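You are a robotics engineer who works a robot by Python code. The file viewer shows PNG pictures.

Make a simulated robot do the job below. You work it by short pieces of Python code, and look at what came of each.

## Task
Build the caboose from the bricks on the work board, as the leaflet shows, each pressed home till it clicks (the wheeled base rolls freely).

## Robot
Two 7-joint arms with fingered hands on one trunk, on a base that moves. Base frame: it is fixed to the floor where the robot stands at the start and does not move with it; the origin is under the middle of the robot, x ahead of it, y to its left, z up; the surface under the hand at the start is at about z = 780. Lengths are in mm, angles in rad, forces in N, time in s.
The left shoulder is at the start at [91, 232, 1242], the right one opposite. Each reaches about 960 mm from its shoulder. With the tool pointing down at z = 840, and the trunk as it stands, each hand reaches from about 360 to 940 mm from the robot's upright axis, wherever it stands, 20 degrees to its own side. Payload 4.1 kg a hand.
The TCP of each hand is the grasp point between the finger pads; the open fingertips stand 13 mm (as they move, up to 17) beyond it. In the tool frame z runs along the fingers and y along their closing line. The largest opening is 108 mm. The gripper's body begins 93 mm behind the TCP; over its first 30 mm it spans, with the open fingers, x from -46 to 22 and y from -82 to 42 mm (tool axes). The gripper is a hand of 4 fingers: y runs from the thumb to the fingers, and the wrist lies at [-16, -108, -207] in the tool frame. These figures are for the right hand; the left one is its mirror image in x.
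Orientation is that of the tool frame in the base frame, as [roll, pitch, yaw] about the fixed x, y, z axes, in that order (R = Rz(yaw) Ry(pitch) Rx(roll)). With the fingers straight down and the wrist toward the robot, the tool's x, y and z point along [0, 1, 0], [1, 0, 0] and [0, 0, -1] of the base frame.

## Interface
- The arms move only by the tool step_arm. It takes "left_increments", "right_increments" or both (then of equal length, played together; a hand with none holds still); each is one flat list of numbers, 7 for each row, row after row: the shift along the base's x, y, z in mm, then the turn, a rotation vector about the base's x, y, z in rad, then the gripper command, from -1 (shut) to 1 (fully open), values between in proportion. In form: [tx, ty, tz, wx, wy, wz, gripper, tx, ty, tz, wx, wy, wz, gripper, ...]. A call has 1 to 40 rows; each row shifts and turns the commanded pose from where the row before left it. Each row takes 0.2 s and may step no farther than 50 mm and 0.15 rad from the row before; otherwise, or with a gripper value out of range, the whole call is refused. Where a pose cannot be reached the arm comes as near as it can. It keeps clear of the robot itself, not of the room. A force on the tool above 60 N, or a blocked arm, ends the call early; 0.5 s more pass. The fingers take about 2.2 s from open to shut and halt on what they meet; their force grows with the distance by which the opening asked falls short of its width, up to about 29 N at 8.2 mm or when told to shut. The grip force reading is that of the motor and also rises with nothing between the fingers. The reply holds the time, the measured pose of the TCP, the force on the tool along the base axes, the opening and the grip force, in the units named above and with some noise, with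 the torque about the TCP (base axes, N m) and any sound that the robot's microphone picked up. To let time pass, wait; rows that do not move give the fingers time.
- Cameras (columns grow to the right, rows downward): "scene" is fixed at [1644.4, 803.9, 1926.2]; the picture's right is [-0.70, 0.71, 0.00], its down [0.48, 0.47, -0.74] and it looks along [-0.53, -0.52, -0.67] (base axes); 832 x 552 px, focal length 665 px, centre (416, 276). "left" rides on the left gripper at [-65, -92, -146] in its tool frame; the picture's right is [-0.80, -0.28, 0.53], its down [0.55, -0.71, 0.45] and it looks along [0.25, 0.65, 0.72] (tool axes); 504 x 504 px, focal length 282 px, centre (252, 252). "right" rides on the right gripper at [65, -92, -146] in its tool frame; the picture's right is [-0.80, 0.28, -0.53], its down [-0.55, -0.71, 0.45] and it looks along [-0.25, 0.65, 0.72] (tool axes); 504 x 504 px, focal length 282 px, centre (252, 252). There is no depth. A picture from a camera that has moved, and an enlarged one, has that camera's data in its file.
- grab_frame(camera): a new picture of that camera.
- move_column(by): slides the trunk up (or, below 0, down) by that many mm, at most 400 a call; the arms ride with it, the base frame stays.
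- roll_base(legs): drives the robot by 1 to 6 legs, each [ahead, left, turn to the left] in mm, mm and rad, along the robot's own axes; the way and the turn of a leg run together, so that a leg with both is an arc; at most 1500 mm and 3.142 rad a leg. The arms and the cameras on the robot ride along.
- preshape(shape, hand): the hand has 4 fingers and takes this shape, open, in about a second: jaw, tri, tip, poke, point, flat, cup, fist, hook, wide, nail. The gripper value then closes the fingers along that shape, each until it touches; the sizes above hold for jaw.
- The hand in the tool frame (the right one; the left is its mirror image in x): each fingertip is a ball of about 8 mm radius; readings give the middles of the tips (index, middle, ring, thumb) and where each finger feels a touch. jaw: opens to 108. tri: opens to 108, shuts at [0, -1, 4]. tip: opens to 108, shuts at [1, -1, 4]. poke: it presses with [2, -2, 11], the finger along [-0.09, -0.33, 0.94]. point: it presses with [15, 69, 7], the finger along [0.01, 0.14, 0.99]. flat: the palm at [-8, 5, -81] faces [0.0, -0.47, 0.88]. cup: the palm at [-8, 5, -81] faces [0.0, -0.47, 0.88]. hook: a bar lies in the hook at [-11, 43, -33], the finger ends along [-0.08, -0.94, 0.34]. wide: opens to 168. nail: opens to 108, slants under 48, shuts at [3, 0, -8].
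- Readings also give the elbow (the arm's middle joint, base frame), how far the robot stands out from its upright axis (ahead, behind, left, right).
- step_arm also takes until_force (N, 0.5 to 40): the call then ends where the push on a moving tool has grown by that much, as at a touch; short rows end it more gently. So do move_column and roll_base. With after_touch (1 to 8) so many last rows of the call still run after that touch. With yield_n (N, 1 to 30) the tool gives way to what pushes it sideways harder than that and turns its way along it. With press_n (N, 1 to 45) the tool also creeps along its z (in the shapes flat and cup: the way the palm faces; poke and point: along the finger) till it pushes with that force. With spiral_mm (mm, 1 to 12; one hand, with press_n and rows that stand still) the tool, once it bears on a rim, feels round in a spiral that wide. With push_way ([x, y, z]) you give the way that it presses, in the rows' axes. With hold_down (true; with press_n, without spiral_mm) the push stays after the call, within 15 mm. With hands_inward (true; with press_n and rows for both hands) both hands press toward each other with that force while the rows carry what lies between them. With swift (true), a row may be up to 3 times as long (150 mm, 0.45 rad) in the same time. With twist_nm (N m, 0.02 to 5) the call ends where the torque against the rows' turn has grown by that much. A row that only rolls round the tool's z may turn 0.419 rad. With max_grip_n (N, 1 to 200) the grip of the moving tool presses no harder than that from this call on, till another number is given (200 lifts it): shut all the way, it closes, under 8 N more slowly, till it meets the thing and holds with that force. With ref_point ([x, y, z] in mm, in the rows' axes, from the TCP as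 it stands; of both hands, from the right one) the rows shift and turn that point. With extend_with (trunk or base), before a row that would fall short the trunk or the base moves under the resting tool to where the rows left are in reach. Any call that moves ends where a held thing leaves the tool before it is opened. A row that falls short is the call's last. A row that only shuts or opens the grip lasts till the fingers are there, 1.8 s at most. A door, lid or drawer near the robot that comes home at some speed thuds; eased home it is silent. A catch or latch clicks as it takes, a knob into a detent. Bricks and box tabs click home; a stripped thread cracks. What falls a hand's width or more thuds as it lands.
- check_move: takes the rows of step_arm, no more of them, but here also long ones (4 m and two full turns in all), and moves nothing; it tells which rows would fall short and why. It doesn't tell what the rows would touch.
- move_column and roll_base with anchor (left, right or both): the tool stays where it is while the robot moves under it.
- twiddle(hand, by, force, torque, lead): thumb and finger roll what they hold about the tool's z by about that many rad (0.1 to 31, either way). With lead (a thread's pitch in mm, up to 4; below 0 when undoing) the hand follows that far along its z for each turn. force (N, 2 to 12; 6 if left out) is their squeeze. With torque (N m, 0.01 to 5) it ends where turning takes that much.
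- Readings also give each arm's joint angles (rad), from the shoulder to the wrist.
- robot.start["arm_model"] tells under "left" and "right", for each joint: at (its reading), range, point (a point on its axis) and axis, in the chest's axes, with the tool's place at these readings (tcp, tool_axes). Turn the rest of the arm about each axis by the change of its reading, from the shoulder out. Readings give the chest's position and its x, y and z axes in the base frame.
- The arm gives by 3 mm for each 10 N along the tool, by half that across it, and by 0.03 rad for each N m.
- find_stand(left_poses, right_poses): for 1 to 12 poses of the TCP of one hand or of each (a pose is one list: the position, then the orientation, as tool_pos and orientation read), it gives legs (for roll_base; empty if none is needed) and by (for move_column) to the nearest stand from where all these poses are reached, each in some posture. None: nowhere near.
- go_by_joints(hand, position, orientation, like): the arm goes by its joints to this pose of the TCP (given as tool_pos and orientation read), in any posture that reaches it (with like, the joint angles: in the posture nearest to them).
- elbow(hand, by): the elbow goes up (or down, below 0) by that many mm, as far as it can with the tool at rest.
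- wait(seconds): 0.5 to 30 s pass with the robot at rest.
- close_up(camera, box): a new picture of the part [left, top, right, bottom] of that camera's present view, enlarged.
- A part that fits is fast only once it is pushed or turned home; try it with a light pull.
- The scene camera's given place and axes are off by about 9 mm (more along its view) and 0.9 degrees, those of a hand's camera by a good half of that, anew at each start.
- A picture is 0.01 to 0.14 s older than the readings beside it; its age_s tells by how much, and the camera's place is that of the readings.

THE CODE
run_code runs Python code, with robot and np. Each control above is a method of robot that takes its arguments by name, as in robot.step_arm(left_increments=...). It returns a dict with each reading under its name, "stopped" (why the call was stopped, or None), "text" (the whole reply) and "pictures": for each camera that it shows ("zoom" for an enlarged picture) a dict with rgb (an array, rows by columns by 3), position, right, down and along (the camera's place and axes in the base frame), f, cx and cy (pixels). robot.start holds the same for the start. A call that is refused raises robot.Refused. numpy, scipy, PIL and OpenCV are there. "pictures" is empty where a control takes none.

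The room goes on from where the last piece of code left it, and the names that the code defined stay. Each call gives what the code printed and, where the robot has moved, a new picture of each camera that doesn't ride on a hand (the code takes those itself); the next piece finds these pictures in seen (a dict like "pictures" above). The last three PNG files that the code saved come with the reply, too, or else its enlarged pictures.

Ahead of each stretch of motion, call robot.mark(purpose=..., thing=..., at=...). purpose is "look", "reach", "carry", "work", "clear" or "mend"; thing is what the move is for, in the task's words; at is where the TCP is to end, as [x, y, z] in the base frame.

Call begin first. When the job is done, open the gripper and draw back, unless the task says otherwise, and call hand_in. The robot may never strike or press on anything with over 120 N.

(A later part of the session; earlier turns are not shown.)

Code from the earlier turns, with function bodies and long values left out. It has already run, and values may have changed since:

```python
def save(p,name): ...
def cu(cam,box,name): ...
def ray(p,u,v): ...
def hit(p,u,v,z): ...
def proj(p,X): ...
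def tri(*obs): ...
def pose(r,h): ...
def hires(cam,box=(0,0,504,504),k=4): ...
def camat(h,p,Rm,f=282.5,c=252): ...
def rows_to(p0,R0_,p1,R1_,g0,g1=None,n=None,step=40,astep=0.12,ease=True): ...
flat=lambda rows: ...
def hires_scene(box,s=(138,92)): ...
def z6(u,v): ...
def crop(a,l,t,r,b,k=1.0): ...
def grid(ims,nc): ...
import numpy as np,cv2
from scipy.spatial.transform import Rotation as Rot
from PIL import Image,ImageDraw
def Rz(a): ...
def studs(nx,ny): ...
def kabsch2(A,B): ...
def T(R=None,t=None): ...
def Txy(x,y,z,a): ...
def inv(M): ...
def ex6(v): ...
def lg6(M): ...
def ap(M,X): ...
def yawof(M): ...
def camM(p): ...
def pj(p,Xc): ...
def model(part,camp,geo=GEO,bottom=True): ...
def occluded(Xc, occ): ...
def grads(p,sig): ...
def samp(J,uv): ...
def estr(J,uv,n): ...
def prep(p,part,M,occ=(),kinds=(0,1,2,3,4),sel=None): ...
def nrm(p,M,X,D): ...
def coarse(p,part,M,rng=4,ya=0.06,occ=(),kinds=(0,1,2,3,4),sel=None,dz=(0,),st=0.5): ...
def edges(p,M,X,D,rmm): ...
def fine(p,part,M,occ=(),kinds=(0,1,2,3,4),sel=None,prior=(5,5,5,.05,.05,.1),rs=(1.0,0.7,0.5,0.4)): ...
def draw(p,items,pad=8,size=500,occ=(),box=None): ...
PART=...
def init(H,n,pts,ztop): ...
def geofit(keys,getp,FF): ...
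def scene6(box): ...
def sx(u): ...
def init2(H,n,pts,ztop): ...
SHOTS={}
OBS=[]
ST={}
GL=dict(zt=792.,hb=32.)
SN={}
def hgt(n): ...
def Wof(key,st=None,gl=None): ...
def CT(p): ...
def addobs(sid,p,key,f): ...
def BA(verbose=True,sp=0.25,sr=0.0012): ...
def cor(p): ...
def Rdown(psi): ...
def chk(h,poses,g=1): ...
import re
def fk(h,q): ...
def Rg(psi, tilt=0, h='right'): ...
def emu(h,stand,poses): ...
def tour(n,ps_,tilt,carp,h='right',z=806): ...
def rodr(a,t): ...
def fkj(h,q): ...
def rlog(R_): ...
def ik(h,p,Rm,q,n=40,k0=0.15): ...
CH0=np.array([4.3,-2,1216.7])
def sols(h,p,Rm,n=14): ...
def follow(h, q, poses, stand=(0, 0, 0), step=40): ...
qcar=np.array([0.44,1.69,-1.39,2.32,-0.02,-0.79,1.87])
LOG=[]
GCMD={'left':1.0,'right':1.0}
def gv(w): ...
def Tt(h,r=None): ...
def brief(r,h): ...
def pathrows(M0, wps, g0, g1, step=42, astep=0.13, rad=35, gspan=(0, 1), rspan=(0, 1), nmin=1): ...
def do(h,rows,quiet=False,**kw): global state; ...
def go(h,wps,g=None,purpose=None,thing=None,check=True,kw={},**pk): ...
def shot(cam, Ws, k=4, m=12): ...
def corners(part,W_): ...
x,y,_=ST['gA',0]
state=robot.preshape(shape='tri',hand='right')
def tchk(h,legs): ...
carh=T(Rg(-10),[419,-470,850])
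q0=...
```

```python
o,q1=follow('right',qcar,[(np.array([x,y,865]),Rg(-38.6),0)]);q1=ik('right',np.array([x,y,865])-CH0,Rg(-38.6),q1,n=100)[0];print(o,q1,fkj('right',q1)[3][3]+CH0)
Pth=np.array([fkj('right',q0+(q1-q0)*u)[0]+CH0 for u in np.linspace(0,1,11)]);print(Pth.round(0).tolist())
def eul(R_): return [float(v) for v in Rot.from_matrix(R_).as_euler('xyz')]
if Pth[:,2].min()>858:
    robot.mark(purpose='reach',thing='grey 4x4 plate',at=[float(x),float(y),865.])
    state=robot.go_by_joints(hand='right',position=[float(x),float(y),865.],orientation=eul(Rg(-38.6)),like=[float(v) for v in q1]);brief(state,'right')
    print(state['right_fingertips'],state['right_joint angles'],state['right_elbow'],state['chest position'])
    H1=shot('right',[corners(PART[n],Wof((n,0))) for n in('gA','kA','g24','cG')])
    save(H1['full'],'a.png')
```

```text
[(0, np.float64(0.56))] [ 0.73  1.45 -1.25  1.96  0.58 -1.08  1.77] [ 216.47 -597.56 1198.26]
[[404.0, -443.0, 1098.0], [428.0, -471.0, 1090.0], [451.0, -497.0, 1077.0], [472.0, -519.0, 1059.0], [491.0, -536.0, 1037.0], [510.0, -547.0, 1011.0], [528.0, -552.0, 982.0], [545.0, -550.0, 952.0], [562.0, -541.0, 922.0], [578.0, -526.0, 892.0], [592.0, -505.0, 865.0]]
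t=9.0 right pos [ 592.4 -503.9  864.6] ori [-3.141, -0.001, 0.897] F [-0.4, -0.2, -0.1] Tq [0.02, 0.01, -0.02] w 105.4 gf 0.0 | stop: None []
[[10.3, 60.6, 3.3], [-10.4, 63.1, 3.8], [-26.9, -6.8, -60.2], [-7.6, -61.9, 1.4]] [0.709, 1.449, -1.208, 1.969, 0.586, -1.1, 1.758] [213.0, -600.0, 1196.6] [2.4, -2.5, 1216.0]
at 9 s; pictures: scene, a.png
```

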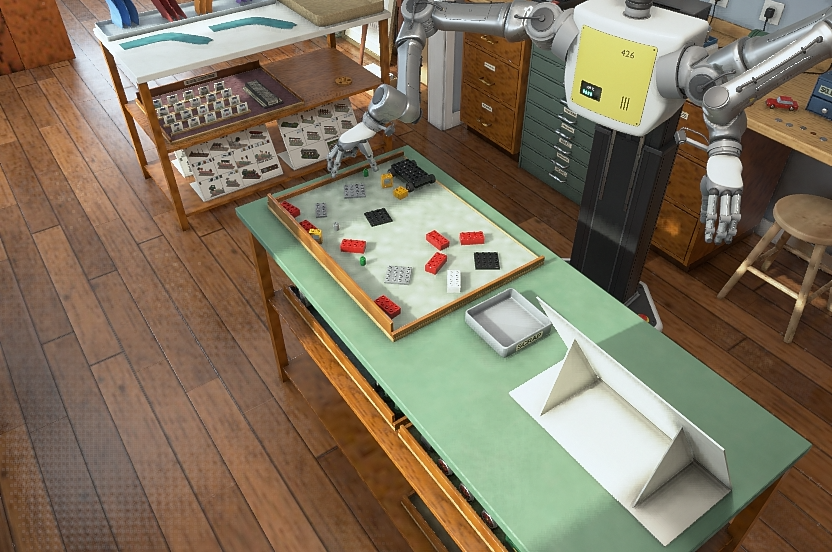

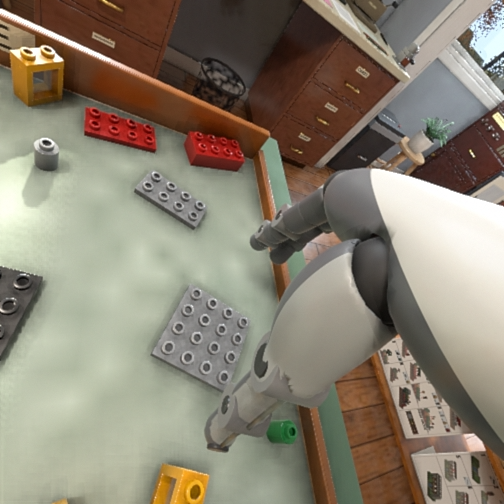

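```python
def handmask(p,r=None):
    r=r or state;h=p['cam'];g=p['full'];Mc=inv(CT(g))@p['tool'];tips=np.array(r[h+'_fingertips']);m=np.zeros((504,504),np.uint8)
    mir=(lambda a:a) if h=='right' else (lambda a:np.array(a)*[-1,1]+[504,0])
    cv2.fillPoly(m,[np.array(mir([(504,195),(385,165),(345,165),(320,190),(325,245),(290,280),(270,330),(265,360),(290,400),(340,400),(410,330),(504,450)])).astype(np.int32)],1)
    def cap(a,ra,b,rb):
        for u in np.linspace(0,1,20):cv2.circle(m,tuple(int(v) for v in a+(b-a)*u),int(ra+(rb-ra)*u),1,-1)
    Xc=ap(Mc,tips);uv=pj(g,Xc);rr=282*11/Xc[:,2]
    cap(uv[3],rr[3]+2,np.array(mir([(290,365)]))[0].astype(float),42)
    for i in(0,1):
        if tips[i][2]>-30:cap(uv[i],rr[i],np.array(mir([(335,205 if i==0 else 235)]))[0].astype(float),27)
    k=p['k'];l,t=p['org'];H_,W_=p['rgb'].shape[:2]
    p['mask']=cv2.resize(m[t:t+H_//k,l:l+W_//k],(W_,H_),interpolation=cv2.INTER_NEAREST);p['fmask']=m;p['tipuv']=uv
NS=[0]
def locate(p,names,rng=3,ya=0.04,add=True,occ=(),show=True):
    NS[0]+=1;sid=f"{p['cam'][0]}{NS[0]}";ims=[];out={}
    for n in names:
        key=n if isinstance(n,tuple) else (n,0);part=PART[key[0]];M=inv(CT(p))@Wof(key)
        M,sc=coarse(p,part,M,rng,ya if len(part)==3 else 0,occ,kinds=(0,1,2,4));f=fine(p,part,M,occ,kinds=(0,1,2,4),prior=(5,5,5,.02,.02,.1))
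        if f is None or f['n']<40:print(key,'not seen');continue
        W_=CT(p)@f['M'];d=W_[:3,3]-Wof(key)[:3,3];out[key[0]]=f
        print(key,'d',d,'dyaw',round(np.degrees(yawof(inv(Wof(key))@W_)),2),'n',f['n'],'inl',round(f['inl'],2))
        if add and f['inl']>0.5:addobs(sid,p,key,f)
        if show:ims.append(draw(p,[(part,f['M'])],size=380,occ=occ))
    return out,ims
H1=shot('right',[corners(PART[n],Wof((n,0))) for n in('gA','kA','g24','cG','rG','wB','wA','cA')]);handmask(H1)
o,ims=locate(H1,['gA','g24','cG','rG','rp','wB','wA','cA','kA'],rng=5)
BA()
a=robot.close_up(camera='scene',box=[300,100,438,192])['pictures']['zoom'];save(a,'b.png')
im=H1['full']['rgb'].copy();cs,_=cv2.findContours(H1['fmask'],cv2.RETR_LIST,cv2.CHAIN_APPROX_NONE);cv2.drawContours(im,cs,-1,(0,255,255),1)
for u in H1['tipuv']:cv2.circle(im,(int(u[0]),int(u[1])),2,(255,0,255),-1)
grid([Image.fromarray(im),ims[0]],2).save('a.png')
```

```text
('gA', 0) d [2.63 0.77 1.05] dyaw -0.01 n 824 inl 0.99
('g24', 0) d [2.42 1.   1.19] dyaw 0.16 n 447 inl 0.97
('cG', 0) d [1.07 0.89 2.29] dyaw 0.0 n 98 inl 0.94
('rG', 0) d [3.57 0.48 0.06] dyaw -0.15 n 467 inl 0.9
('rp', 0) d [2.9  0.9  0.59] dyaw -0.02 n 446 inl 0.94
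('wB', 0) d [ 4.69  0.97 -0.44] dyaw -0.38 n 221 inl 0.97
('wA', 0) d [2.61 0.47 0.81] dyaw -0.9 n 128 inl 0.94
('cA', 0) d [ 1.35 -2.11 -2.52] dyaw 0.0 n 95 inl 0.79
('kA', 0) d [1.8  0.6  1.31] dyaw 1.14 n 141 inl 0.78
left [ 0.41  0.85  2.2  -0.28  2.48  2.29] sd [1.6  1.79 2.01 2.91 2.46 2.32]
right [ 3.6   0.66  3.33  7.59 -7.15  1.67] sd [1.4  1.35 1.84 1.64 1.53 1.85]
scene [-2.14 -7.45  5.09  8.86 -4.53  3.34] sd [4.27 2.22 2.2  0.71 1.71 1.59]
zt 791.67 2.33 hb 32.03 chi med 1.2 bad []
at 9 s; pictures: b.png, a.png
```

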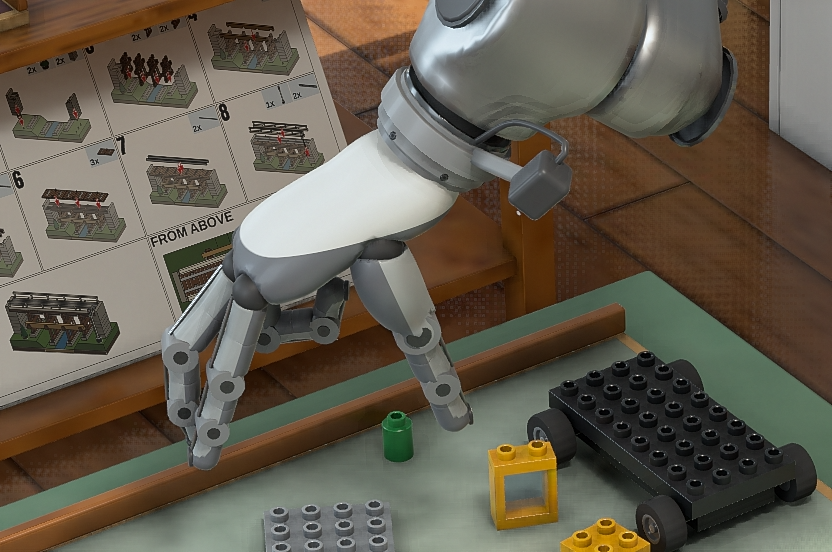

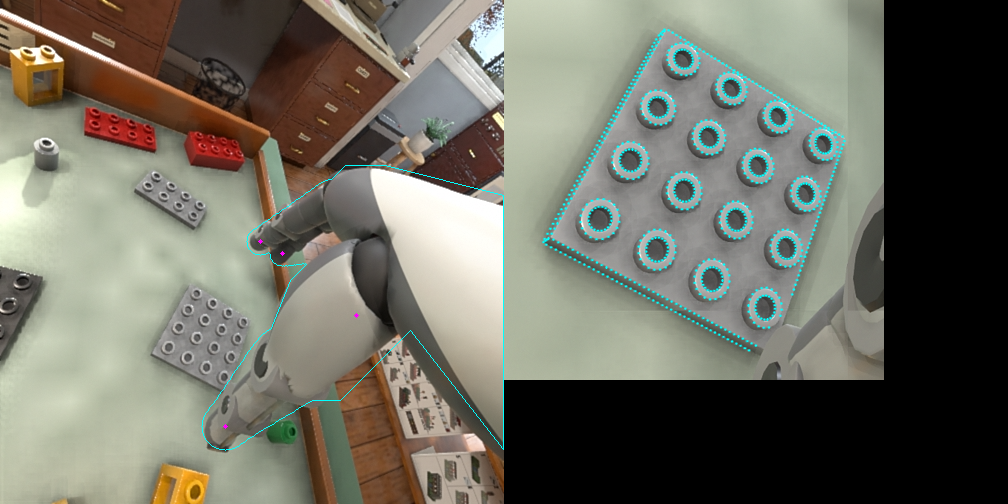

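```python
def gpose(key,psi0,z,xoff=0,tilt=0,h='right',sym=None,yoff=0):
    # tool pose; the part's middle lies at tool x=xoff, y=yoff
    x,y,a=ST[key];part=PART[key[0]];sym=sym or (90 if part[0]==part[1] else 180)
    psi=psi0 if len(part)>3 else np.degrees(a)+np.round((psi0-np.degrees(a))/sym)*sym
    return T(Rg(psi,tilt,h),np.array([x,y,z])-Rdown(psi)@[xoff,yoff,0])
Mg=gpose(('gA',0),-38.6,816,xoff=-6)
go('right',[Mg],g=gv(78),purpose='reach',thing='grey 4x4 plate',step=20,gspan=(0,.8))
print(state['right_fingertips'])
r=do('right',[[0,0,-2,0,0,0,gv(78)]]*8,until_force=2)
print(state['right_fingertips'])
H2=shot('right',[corners(PART[n],Wof((n,0))) for n in('gA','g24','cG','kA')]);handmask(H2)
o,ims=locate(H2,['gA','g24','cG','kA','rp'])
BA()
a=robot.close_up(camera='scene',box=[300,130,438,222])['pictures']['zoom'];save(a,'b.png')
grid([Image.fromarray(H2['full']['rgb']),ims[0]],2).save('a.png')
```

```text
t=10.3 right pos [ 596.8 -502.6  815.9] ori [-3.141, -0.001, 0.898] F [-0.3, 0.0, -0.3] Tq [0.01, 0.02, 0.02] w 77.4 gf 0.1 | stop: None []
   err [-0.5  -0.34 -0.1 ] [ 1.15 -0.16 -0.29] rows 4
[[9.6, 46.2, 5.7], [-9.5, 47.0, 3.5], [-26.8, -7.5, -61.5], [-3.8, -41.3, 4.4]]
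t=12.3 right pos [ 597.9 -503.8  804.3] ori [3.134, -0.003, 0.898] F [0.7, -0.4, 6.9] Tq [-0.07, 0.01, -0.03] w 78.3 gf 0.0 | stop: None []
[[9.6, 46.2, 5.7], [-9.5, 47.0, 3.5], [-27.2, -7.3, -60.4], [-4.8, -46.8, 3.0]]
('gA', 0) d [-1.01  0.99 -0.99] dyaw -0.02 n 520 inl 0.98
('g24', 0) d [-1.4   1.2  -0.44] dyaw -0.08 n 442 inl 0.98
('cG', 0) d [-2.28  1.    0.22] dyaw 0.0 n 98 inl 0.94
('kA', 0) d [-1.94  0.94 -0.22] dyaw 1.54 n 111 inl 0.86
('rp', 0) d [-0.26  0.69 -1.17] dyaw -0.21 n 444 inl 0.93
left [-0.08  1.31  3.1  -0.52  2.48  2.29] sd [1.59 1.78 1.99 2.91 2.45 2.31]
right [ 2.9  -0.1   3.63  7.3  -7.2   1.32] sd [1.37 1.33 1.82 1.57 1.48 1.79]
scene [-1.3  -6.32  4.8   8.88 -4.77  3.28] sd [4.26 2.19 2.17 0.7  1.7  1.58]
zt 791.01 2.33 hb 32.02 chi med 1.3 bad []
at 12 s; pictures: scene, b.png, a.png
```

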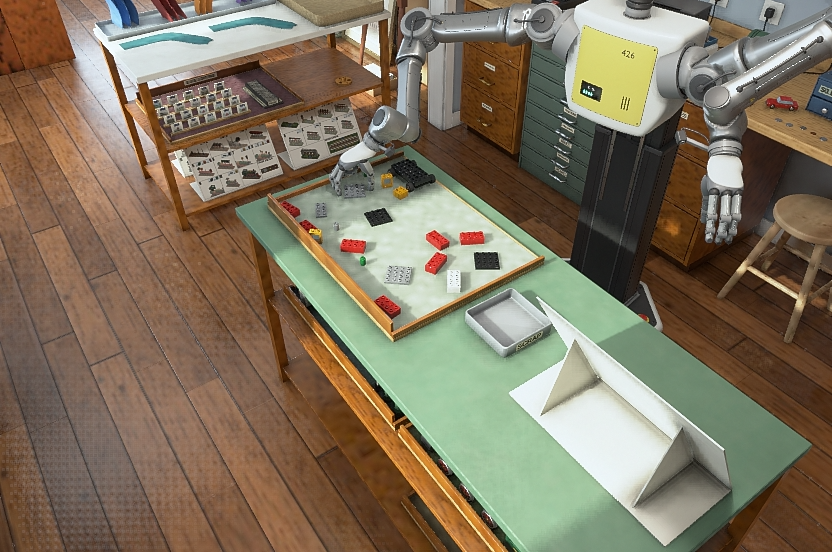

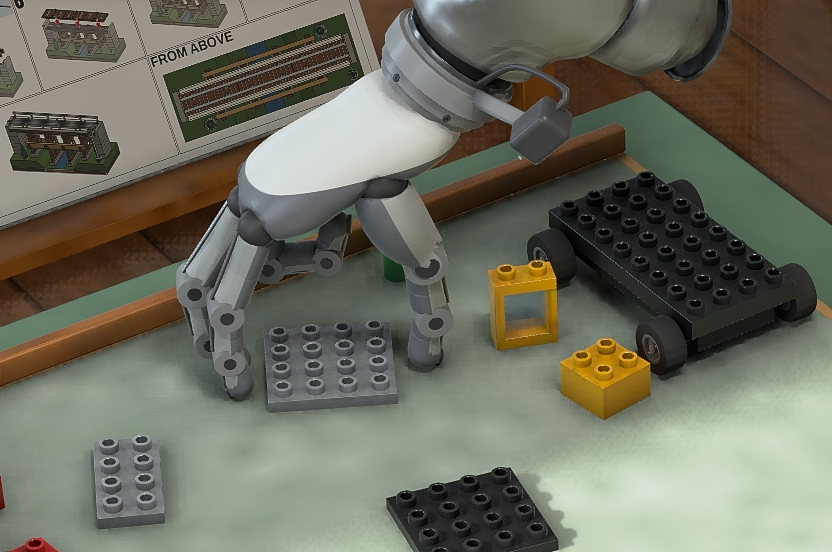

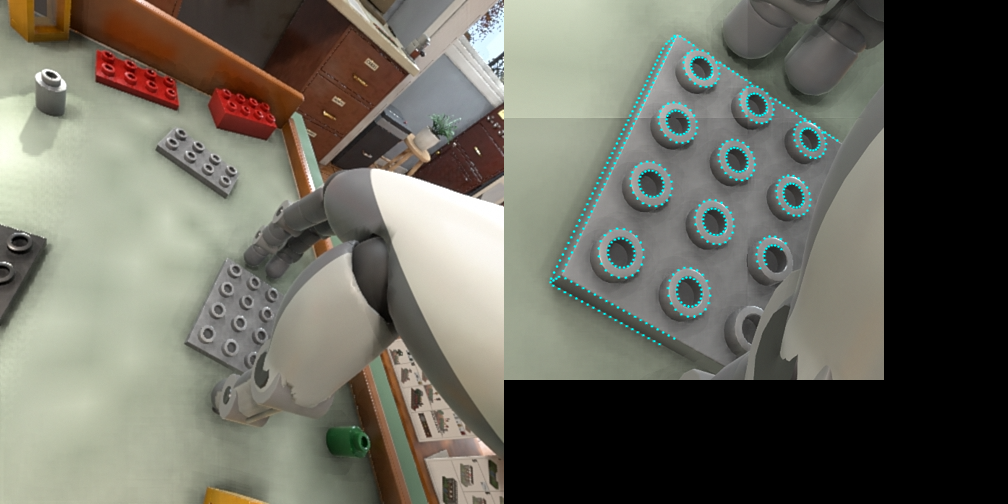

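```python
print(LOG[-1][3])
r=do('right',[[0,0,1.0,0,0,0,gv(72)],[0,0,1.0,0,0,0,gv(66)],[0,0,0,0,0,0,-1],[0,0,0,0,0,0,-1]])
print(r['text'])
def inhand(p,n,G0,rng=3,ya=0.05,occ=(),dz=(0,),pr=(5,5,5,.06,.06,.1)):
    # G0: guess of tool->part
    part=PART[n];M=inv(CT(p))@p['tool']@G0
    M,sc=coarse(p,part,M,rng,ya if len(part)==3 else 0,occ,kinds=(0,1,2,4),dz=dz);f=fine(p,part,M,occ,kinds=(0,1,2,4),prior=pr,rs=(1.2,1,.7,.5,.4))
    G=inv(p['tool'])@CT(p)@f['M'];W_=p['tool']@G
    print(n,'in tool',G[:3,3],'world',W_[:3,3],'rpy deg',np.degrees(Rot.from_matrix(W_[:3,:3]).as_euler('xyz')),'n',f['n'],'inl',round(f['inl'],2))
    return G,f
H3=shot('right',[corners(PART['gA'],Wof(('gA',0)))]);handmask(H3)
G,f=inhand(H3,'gA',inv(Tt('right'))@Wof(('gA',0)))
grid([Image.fromarray(H3['full']['rgb']),draw(H3,[(PART['gA'],f['M'])])],2).save('a.png')
```

```text
time: 12.3
left_tool_pos: [421.4, 443.1, 1068.5]
left_orientation: [2.844, -0.001, 2.171]
left_wrist_force: [0.2, -0.5, 0.3]
left_ft_torque: [-0.02, 0.02, 0.0]
left_grip_width: 107.4
left_grip_force: 0.0
left_shape: jaw
left_fingertips: [[-8.8, 60.7, 3.7], [10.1, 62.3, 3.3], [28.0, 61.9, -0.4], [6.4, -60.5, 2.5]]
left_joint angles: [-0.017, 2.339, -0.115, 2.513, -2.297, 1.042, -1.089]
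left_elbow: [102.4, 517.7, 1475.6]
right_tool_pos: [597.9, -503.8, 804.3]
right_orientation: [3.134, -0.003, 0.898]
right_wrist_force: [0.7, -0.4, 6.9]
right_ft_torque: [-0.07, 0.01, -0.03]
right_grip_width: 78.3
right_grip_force: 0.0
right_shape: tri
right_fingertips: [[9.6, 46.2, 5.7], [-9.5, 47.0, 3.5], [-27.2, -7.3, -60.4], [-4.8, -46.8, 3.0]]
right_joint angles: [0.66, 1.346, -1.251, 1.848, 0.475, -1.042, 1.805]
right_elbow: [223.0, -589.1, 1152.7]
right joints allow a turn about the tool's z of: [1.92, -1.047]
trunk travel left (down, up): [-724.0, 216.0]
robot x, y, heading: [1.1, -0.2, 0.001]
stands out: [659.0, 289.0, 602.0, 663.0]
chest position: [3.0, 0.2, 1215.5]
chest axes: [[1.0, 0.0, -0.0018], [0.0, 1.0, -0.0002], [0.0018, 0.0002, 1.0]]
t=14.0 right pos [ 596.5 -502.7  809.5] ori [-3.141, -0.002, 0.897] F [0.1, 1.5, 7.8] Tq [0.09, 0.16, 0.03] w 6.7 gf 0.0 | stop: stopped in row 4 (right hand): the held thing left the tool; the commanded pose is now the measured one ['stopped in row 4 (right hand): the held thing left the tool; the commanded pose is now the measured one']
time: 14.0
left_tool_pos: [421.4, 443.4, 1069.4]
left_orientation: [2.844, -0.001, 2.171]
left_wrist_force: [-0.4, -0.5, 1.4]
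left_mean force: [0.03, -0.24, 0.15]
left_ft_torque: [0.01, -0.02, 0.0]
left_grip_width: 107.4
left_grip_force: 0.0
left_shape: jaw
left_fingertips: [[-8.8, 60.7, 3.7], [10.1, 62.3, 3.3], [28.0, 61.9, -0.4], [6.4, -60.5, 2.5]]
left_joint angles: [-0.019, 2.339, -0.115, 2.513, -2.297, 1.042, -1.089]
left_elbow: [102.4, 517.7, 1475.6]
right_tool_pos: [596.5, -502.7, 809.5]
right_orientation: [-3.141, -0.002, 0.897]
right_wrist_force: [0.1, 1.5, 7.8]
right_mean force: [-1.16, -0.97, 6.26]
right_ft_torque: [0.09, 0.16, 0.03]
right_grip_width: 6.7
right_grip_force: 0.0
right_shape: tri
right_fingertips: [[9.8, 14.1, 3.6], [-7.7, 12.6, 5.6], [-26.7, -8.7, -59.8], [1.0, -9.2, 2.3]]
right_joint angles: [0.665, 1.354, -1.248, 1.857, 0.496, -1.042, 1.794]
right_elbow: [221.7, -588.3, 1159.3]
right joints allow a turn about the tool's z of: [1.92, -1.047]
trunk travel left (down, up): [-722.0, 218.0]
robot x, y, heading: [1.1, -0.2, 0.001]
stands out: [644.0, 289.0, 603.0, 663.0]
chest position: [1.5, 1.2, 1215.2]
chest axes: [[1.0, 0.0001, -0.0011], [-0.0001, 1.0, -0.0008], [0.0011, 0.0008, 1.0]]
stopped in row 4 (right hand): the held thing left the tool; the commanded pose is now the measured one
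gA in tool [-2.1  -3.51 11.89] world [ 592.46 -502.12  797.61] rpy deg [  -2.05    1.32 -125.96] n 307 inl 0.23
at 14 s; pictures: scene, a.png
```

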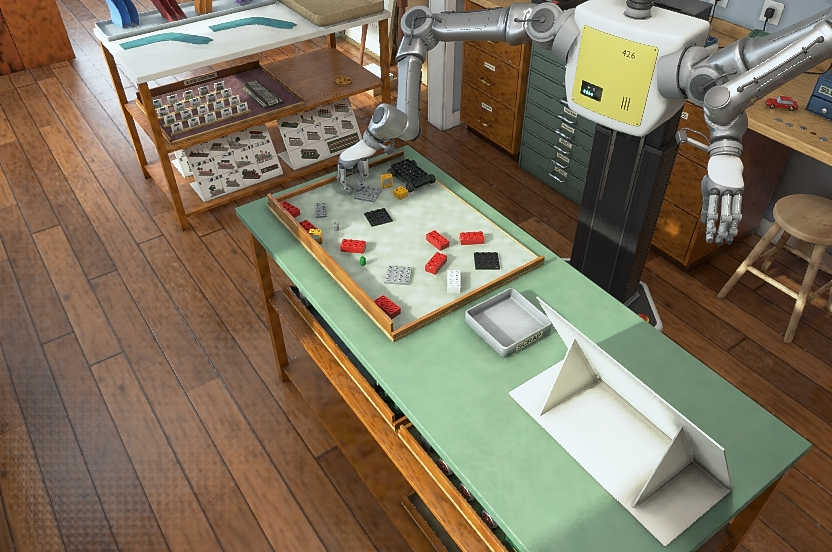

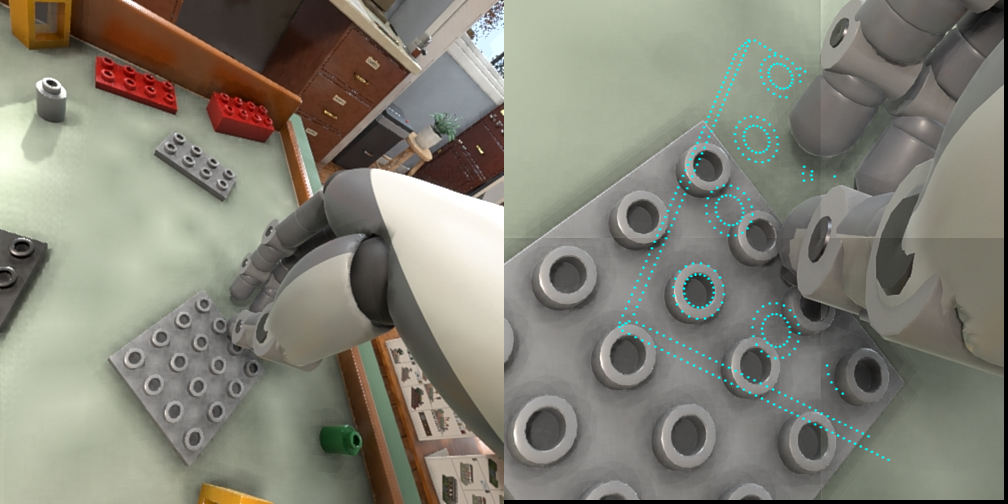

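```python
def fromclicks(p,n,pts,ep):
    g=cor(p['full']);W_=init2(g,n,pts,GL['zt']+hgt(n));ST[n,ep]=np.array([W_[0,3],W_[1,3],yawof(W_)]);return W_
H3=shot('right',[corners(PART['gA'],Txy(570,-475,798,0))*1.0],m=40);handmask(H3)
print(fromclicks(H3,'gA',[(202,303),(134,357),(194,439),(253,367)],1))
o,ims=locate(H3,[('gA',1),'g24','cG'],rng=3,ya=0.08)
BA()
print(ST['gA',1][:2],np.degrees(ST['gA',1][2]))
a=robot.close_up(camera='scene',box=[300,130,438,222])['pictures']['zoom'];save(a,'b.png')
```

```text
[[  -0.88    0.47    0.    577.04]
 [  -0.47   -0.88    0.   -465.61]
 [   0.      0.      1.    797.41]
 [   0.      0.      0.      1.  ]]
('gA', 1) d [-0.52 -0.28  0.81] dyaw -0.49 n 719 inl 0.95
('g24', 0) not seen
('cG', 0) not seen
left [-0.04  1.27  3.04 -0.51  2.43  2.3 ] sd [1.59 1.78 1.99 2.91 2.45 2.31]
right [ 2.9  -0.01  3.68  7.56 -7.24  1.46] sd [1.36 1.33 1.82 1.55 1.48 1.78]
scene [-1.4  -6.46  4.94  8.86 -4.73  3.28] sd [4.26 2.18 2.17 0.7  1.7  1.58]
zt 791.08 2.33 hb 32.02 chi med 1.3 bad []
[ 576.53 -466.1 ] -152.4058502130874
at 14 s; pictures: b.png
```

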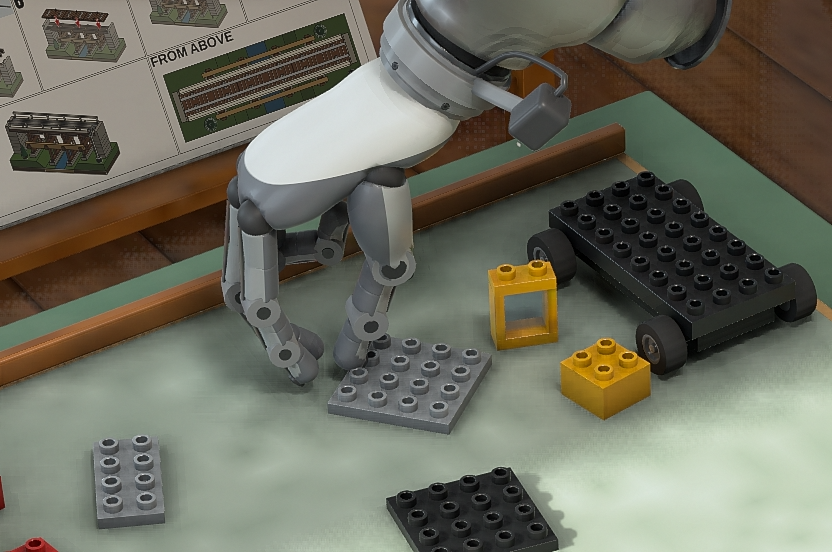

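```python
Mg=gpose(('gA',1),-62,811,xoff=-5)
p0=Tt('right')[:3,3]
robot.mark(purpose='mend',thing='grey 4x4 plate',at=[float(v) for v in Mg[:3,3]])
GCMD['right']=gv(7)
up=T(Tt('right')[:3,:3],p0+[0,0,16])
mid=Mg.copy();mid[2,3]=832
rows=pathrows(Tt('right'),[up],gv(7),gv(12),step=9)+pathrows(up,[mid],gv(12),gv(76),step=8,astep=0.08)+pathrows(mid,[Mg],gv(76),gv(76),step=7)
print(len(rows),robot.check_move(right_increments=flat(rows))['text'][:60])
r=do('right',rows);print(r['right_fingertips'],Mg[:3,3])
H4=shot('right',[corners(PART['gA'],Wof(('gA',1)))],k=6);handmask(H4)
o,ims=locate(H4,[('gA',1)])
a=robot.close_up(camera='scene',box=[300,140,438,232])['pictures']['zoom'];save(a,'b.png')
grid([Image.fromarray(cu('right',[215,215,299,299],'a.png')['rgb']),Image.fromarray(cu('right',[195,350,279,434],'a.png')['rgb']),ims[0]],3).save('a.png')
```

```text
15 every row is in reach
right fingertips at the last pose, as 
t=17.6 right pos [ 580.8 -466.2  806.4] ori [3.14, 0.003, 0.484] F [0.9, -0.3, -0.5] Tq [-0.02, 0.04, -0.01] w 77.9 gf 0.0 | stop: None []
[[10.0, 45.0, 5.0], [-8.9, 45.7, 4.5], [-26.7, -8.7, -59.8], [-4.9, -45.4, 3.3]] [ 580.97 -463.79  811.  ]
('gA', 1) d [-1.56 -0.03 -0.21] dyaw -0.48 n 514 inl 0.95
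at 18 s; pictures: scene, b.png, a.png
```

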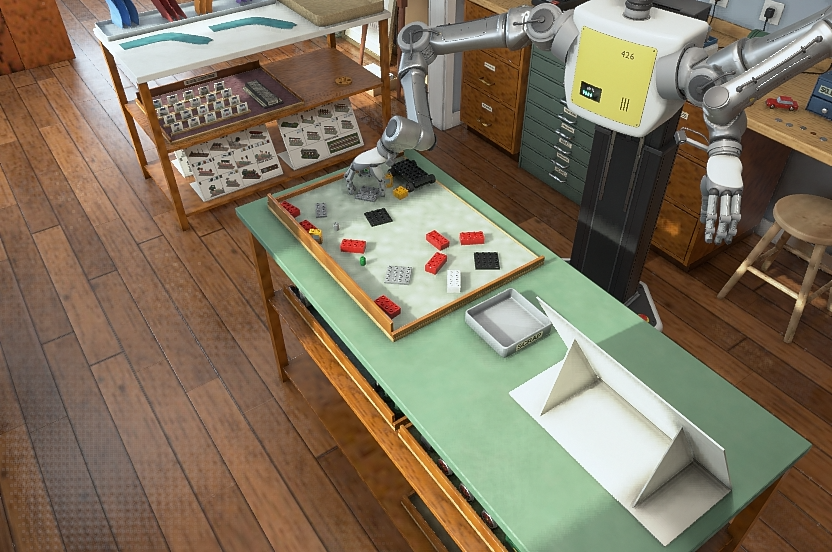

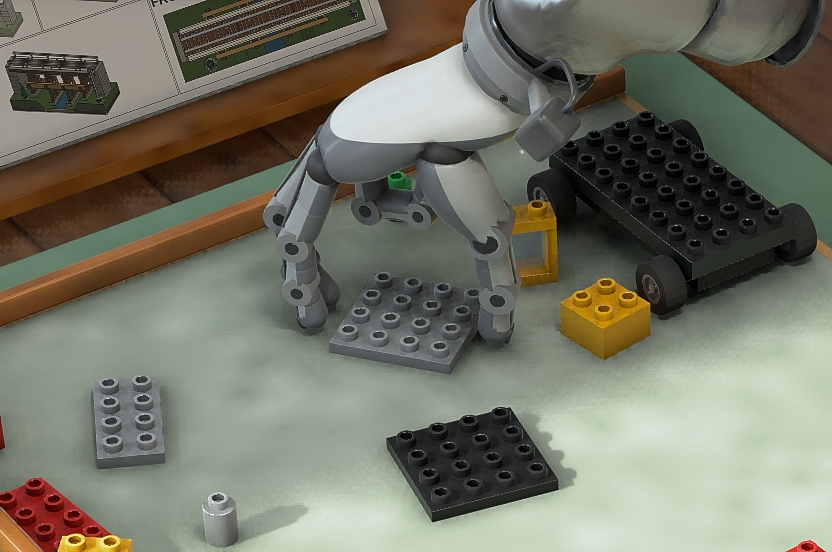

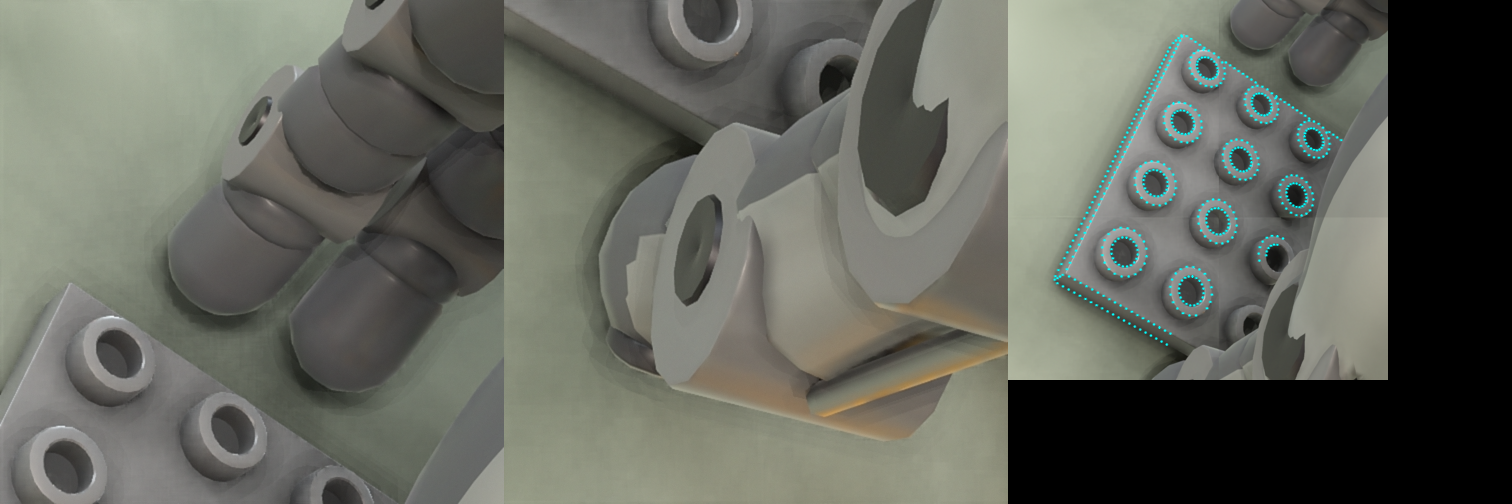

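```python
def dropshot(*sids):
    global OBS
    OBS[:]=[o for o in OBS if o[0] not in sids]
    for s_ in sids:SHOTS.pop(s_,None);SN.pop(s_,None)
print(list(SHOTS));dropshot('r2','r3');BA(False)
robot.mark(purpose='reach',thing='grey 4x4 plate',at=[580.8,-466.2,805.])
r=do('right',[[0,0,0,0,0,0,gv(76)]]*3+[[0,0,0,0,0,0,-1]]*2,press_n=3,max_grip_n=6)
print([l for l in r['text'].split('\n') if l.startswith('right')])
H5=shot('right',[corners(PART['gA'],Wof(('gA',1)))]);handmask(H5)
G,f=inhand(H5,'gA',inv(Tt('right'))@Wof(('gA',1)))
grid([Image.fromarray(H5['full']['rgb']),draw(H5,[(PART['gA'],f['M'])])],2).save('a.png')
```

```text
['R0', 'L0', 'S0', 'r1', 'r2', 'r3', 'r4']
t=19.3 right pos [ 581.3 -465.3  804.6] ori [3.138, 0.004, 0.483] F [-0.2, -1.3, 7.3] Tq [-0.08, -0.04, -0.04] w 60.3 gf 0.1 | stop: None []
['right_tool_pos: [581.3, -465.3, 804.6]', 'right_orientation: [3.138, 0.004, 0.483]', 'right_wrist_force: [-0.2, -1.3, 7.3]', 'right_mean force: [-0.05, -0.48, 2.54]', 'right_ft_torque: [-0.08, -0.04, -0.04]', 'right_grip_width: 60.3', 'right_grip_force: 0.1', 'right_shape: tri', 'right_fingertips: [[9.3, 35.8, 4.0], [-9.0, 33.7, 3.9], [-26.7, -8.7, -59.8], [-3.3, -41.4, 3.1]]', 'right_joint angles: [0.7, 1.229, -1.22, 1.92, 0.574, -1.471, 2.142]', 'right_elbow: [255.8, -568.1, 1125.6]', "right joints allow a turn about the tool's z of: [1.222, -1.571]"]
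gA in tool [-6.38 -3.38  7.59] world [ 574.07 -465.3   797.03] rpy deg [   0.01   -0.19 -152.53] n 450 inl 0.98
at 19 s; pictures: scene, a.png
```

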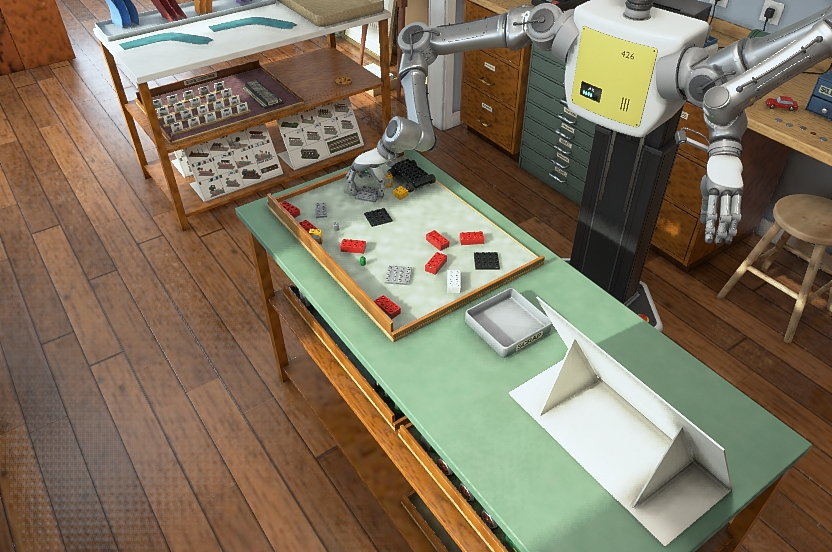

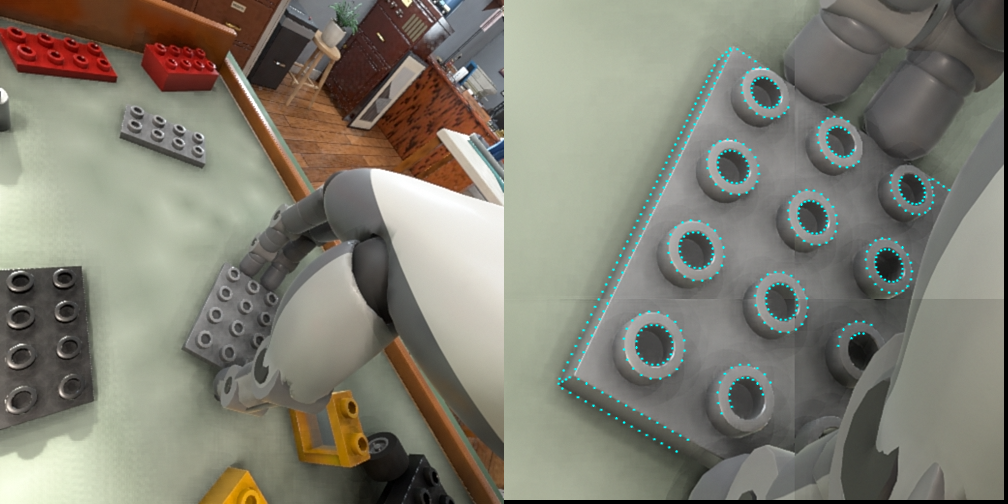

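```python
robot.mark(purpose='carry',thing='grey 4x4 plate',at=[581.,-465.,822.])
r=do('right',[[0,0,0,0,0,0,-1],[0,0,4,0,0,0,-1],[0,0,8,0,0,0,-1],[0,0,8,0,0,0,-1]])
print([l for l in r['text'].split('\n') if l.startswith('right')][6:9])
H6=shot('right',[corners(PART['gA'],Tt('right')@G)]);handmask(H6)
G2,f=inhand(H6,'gA',G)
a=robot.close_up(camera='scene',box=[300,140,438,232])['pictures']['zoom'];save(a,'b.png')
grid([Image.fromarray(H6['full']['rgb']),draw(H6,[(PART['gA'],f['M'])])],2).save('a.png')
```

```text
t=20.7 right pos [ 582.1 -466.6  823.8] ori [3.14, 0.004, 0.485] F [0.4, -0.3, 0.0] Tq [0.01, 0.0, 0.01] w 31.5 gf 0.1 | stop: None []
['right_shape: tri', 'right_fingertips: [[8.5, 16.6, 3.4], [-9.1, 21.0, 4.0], [-26.7, -8.7, -59.8], [-2.1, -27.4, 3.6]]', 'right_joint angles: [0.714, 1.251, -1.199, 1.953, 0.604, -1.496, 2.128]']
gA in tool [-1.21 -8.98  3.79] world [ 576.83 -459.23  820.  ] rpy deg [  -6.06    0.83 -155.12] n 358 inl 0.3
at 22 s; pictures: scene, b.png, a.png
```

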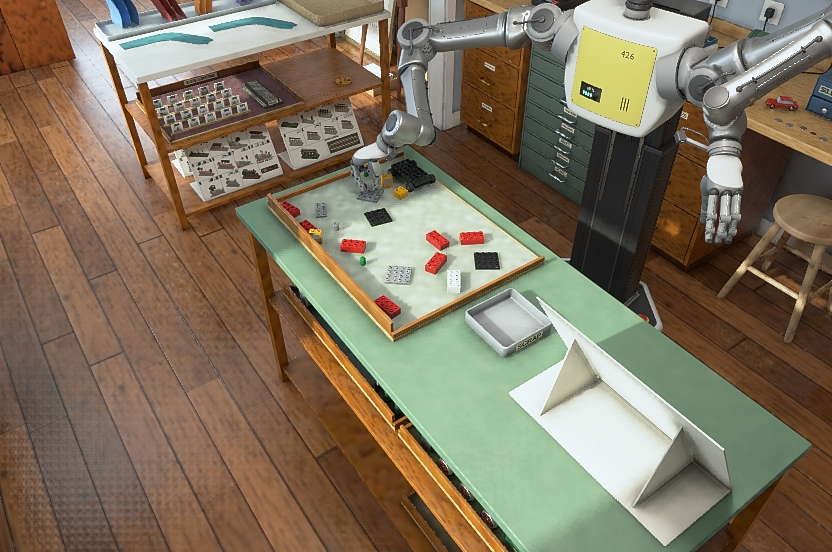

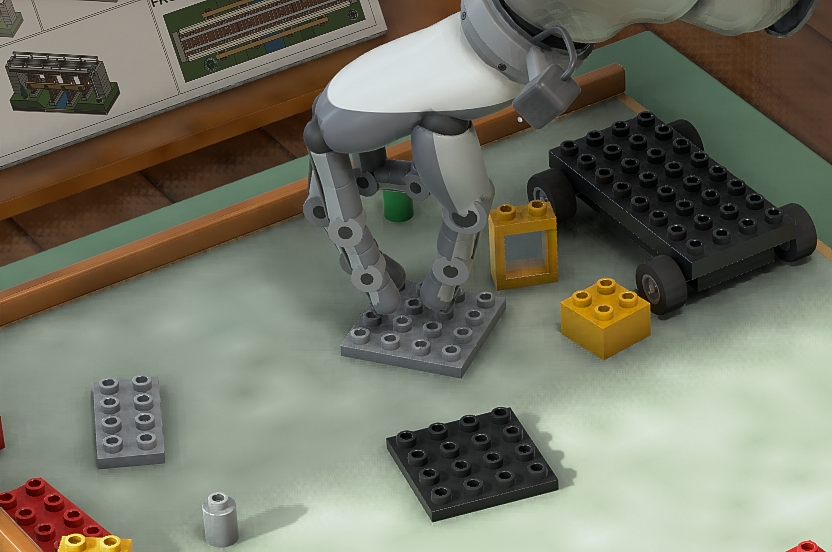

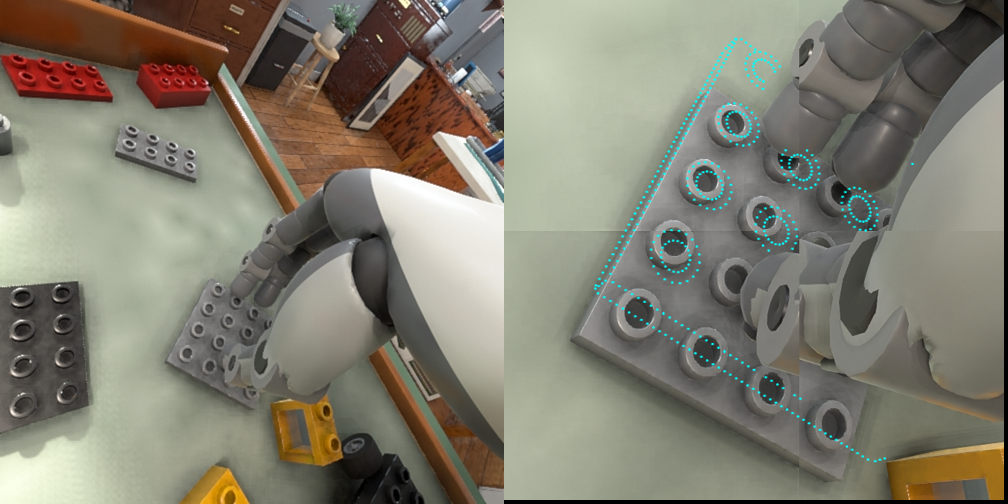

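```python
print(state.keys())
pa=robot.close_up(camera='right',box=[210,280,294,364])['pictures']['zoom'];pa['cam']='right'
pb=robot.close_up(camera='scene',box=[300,140,438,232])['pictures']['zoom'];pb['cam']='scene'
pc=robot.close_up(camera='scene',box=[660,170,798,262])['pictures']['zoom'];pc['cam']='scene'
pd_=robot.close_up(camera='left',box=[230,380,314,464])['pictures']['zoom'];pd_['cam']='left'
def balls(p,Mt,tips,box,size=500,R=8):
    c=np.array(box[:2]);hs=box[2];k=size/2/hs;A=np.array([[k,0,-(c[0]-hs-.5)*k-.5],[0,k,-(c[1]-hs-.5)*k-.5]])
    im=cv2.warpAffine(p['rgb'],A,(size,size),flags=cv2.INTER_CUBIC)
    for t_ in tips:
        Xc=ap(inv(CT(p))@Mt,t_);d=Xc/np.linalg.norm(Xc);e1=np.cross(d,[0,1,0]);e1/=np.linalg.norm(e1);e2=np.cross(d,e1)
        for a in np.linspace(0,6.28,36):
            u=(pj(p,Xc+R*(np.cos(a)*e1+np.sin(a)*e2))-(c-hs))*k;cv2.circle(im,(int(u[0]),int(u[1])),1,(255,0,255),-1)
    return Image.fromarray(im)
shut=[[9,8,4],[-10,8,4],[1,-9,3]]
tl=[state['left_fingertips'][i] for i in range(4)]
c1=pj(pb,ap(inv(CT(pb))@Tt('right'),[0,0,0]));c2=pj(pc,ap(inv(CT(pc))@Tt('left'),[10,62,0]));c3=pj(pc,ap(inv(CT(pc))@Tt('left'),tl[3]))
t4=[[10.0,45.0,5.0],[-8.9,45.7,4.5],[-4.9,-45.4,3.3]];t5=[[9.3,35.8,4.0],[-9.0,33.7,3.9],[-3.3,-41.4,3.1]]
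ims=[balls(pa,Tt('right'),shut,(252,252,252)),balls(pb,Tt('right'),shut,(*c1,70)),balls(pc,Tt('left'),tl,(*c2,100)),balls(pd_,Tt('left'),tl,(252,252,252)),
 balls(H4,H4['tool'],t4,(*pj(H4,ap(inv(CT(H4))@H4['tool'],[0,45,5])),200)),balls(H5,H5['tool'],t5,(*pj(H5,ap(inv(CT(H5))@H5['tool'],[0,35,5])),140))]
grid(ims,3).save('a.png')
```

```text
dict_keys(['stopped', 'text', 'time', 'left_tool_pos', 'left_orientation', 'left_wrist_force', 'left_ft_torque', 'left_grip_width', 'left_grip_force', 'left_shape', 'left_fingertips', 'left_joint angles', 'left_elbow', 'right_tool_pos', 'right_orientation', 'right_wrist_force', 'right_ft_torque', 'right_grip_width', 'right_grip_force', 'right_shape', 'right_fingertips', 'right_joint angles', 'right_elbow', "right joints allow a turn about the tool's z of", 'trunk travel left (down, up)', 'robot x, y, heading', 'stands out', 'chest position', 'chest axes', 'pictures'])
at 22 s; pictures: a.png
```

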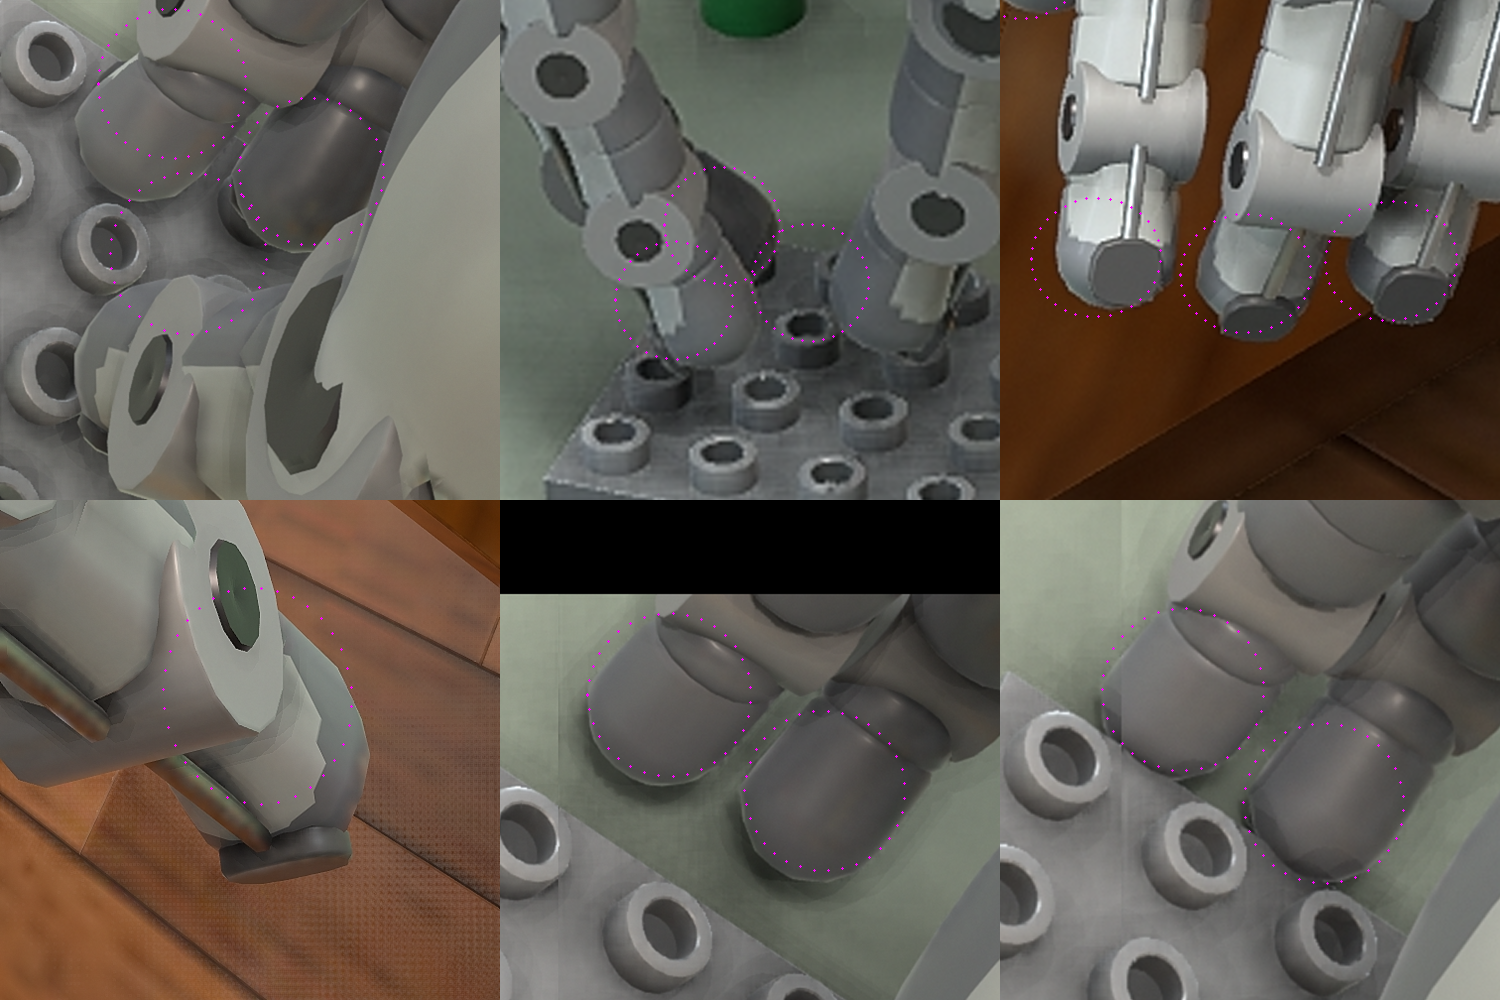

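```python
H6=shot('right',[corners(PART['gA'],Wof(('gA',1)))],m=25);handmask(H6)
fromclicks(H6,'gA',[(217,291),(187,354),(249,391),(277,326)],2)
o,ims=locate(H6,[('gA',2)],rng=4,ya=0.08);BA(False);print(ST['gA',2][:2],np.degrees(ST['gA',2][2]))
if o['gA']['inl']>0.8:
    Mg=gpose(('gA',2),-62,807.5,xoff=-4,yoff=-1.5)
    robot.mark(purpose='mend',thing='grey 4x4 plate',at=[float(v) for v in Mg[:3,3]])
    mid=Mg.copy();mid[2,3]=822
    rows=pathrows(Tt('right'),[mid],gv(25),gv(74),nmin=6)+pathrows(mid,[Mg],gv(74),gv(74),step=7)
    r=do('right',rows,max_grip_n=200);print(r['right_fingertips'],Mg[:3,3])
    H7=shot('right',[corners(PART['gA'],Wof(('gA',2)))]);handmask(H7)
    G,f=inhand(H7,'gA',inv(Tt('right'))@Wof(('gA',2)))
    S7=robot.close_up(camera='scene',box=[300,140,438,232])['pictures']['zoom'];S7['cam']='scene'
    tp=[r['right_fingertips'][i] for i in(0,1,3)]
    balls(S7,Tt('right'),tp,(*pj(S7,ap(inv(CT(S7))@Tt('right'),[0,0,-5])),130),size=900).save('a.png')
```

```text
('gA', 2) d [ 0.4  -0.66 -0.49] dyaw -1.24 n 549 inl 0.78
[ 572.18 -459.66] -153.59496330999394
at 22 s; pictures: 273_zoom.png, 274_zoom.png, 275_zoom.png
```

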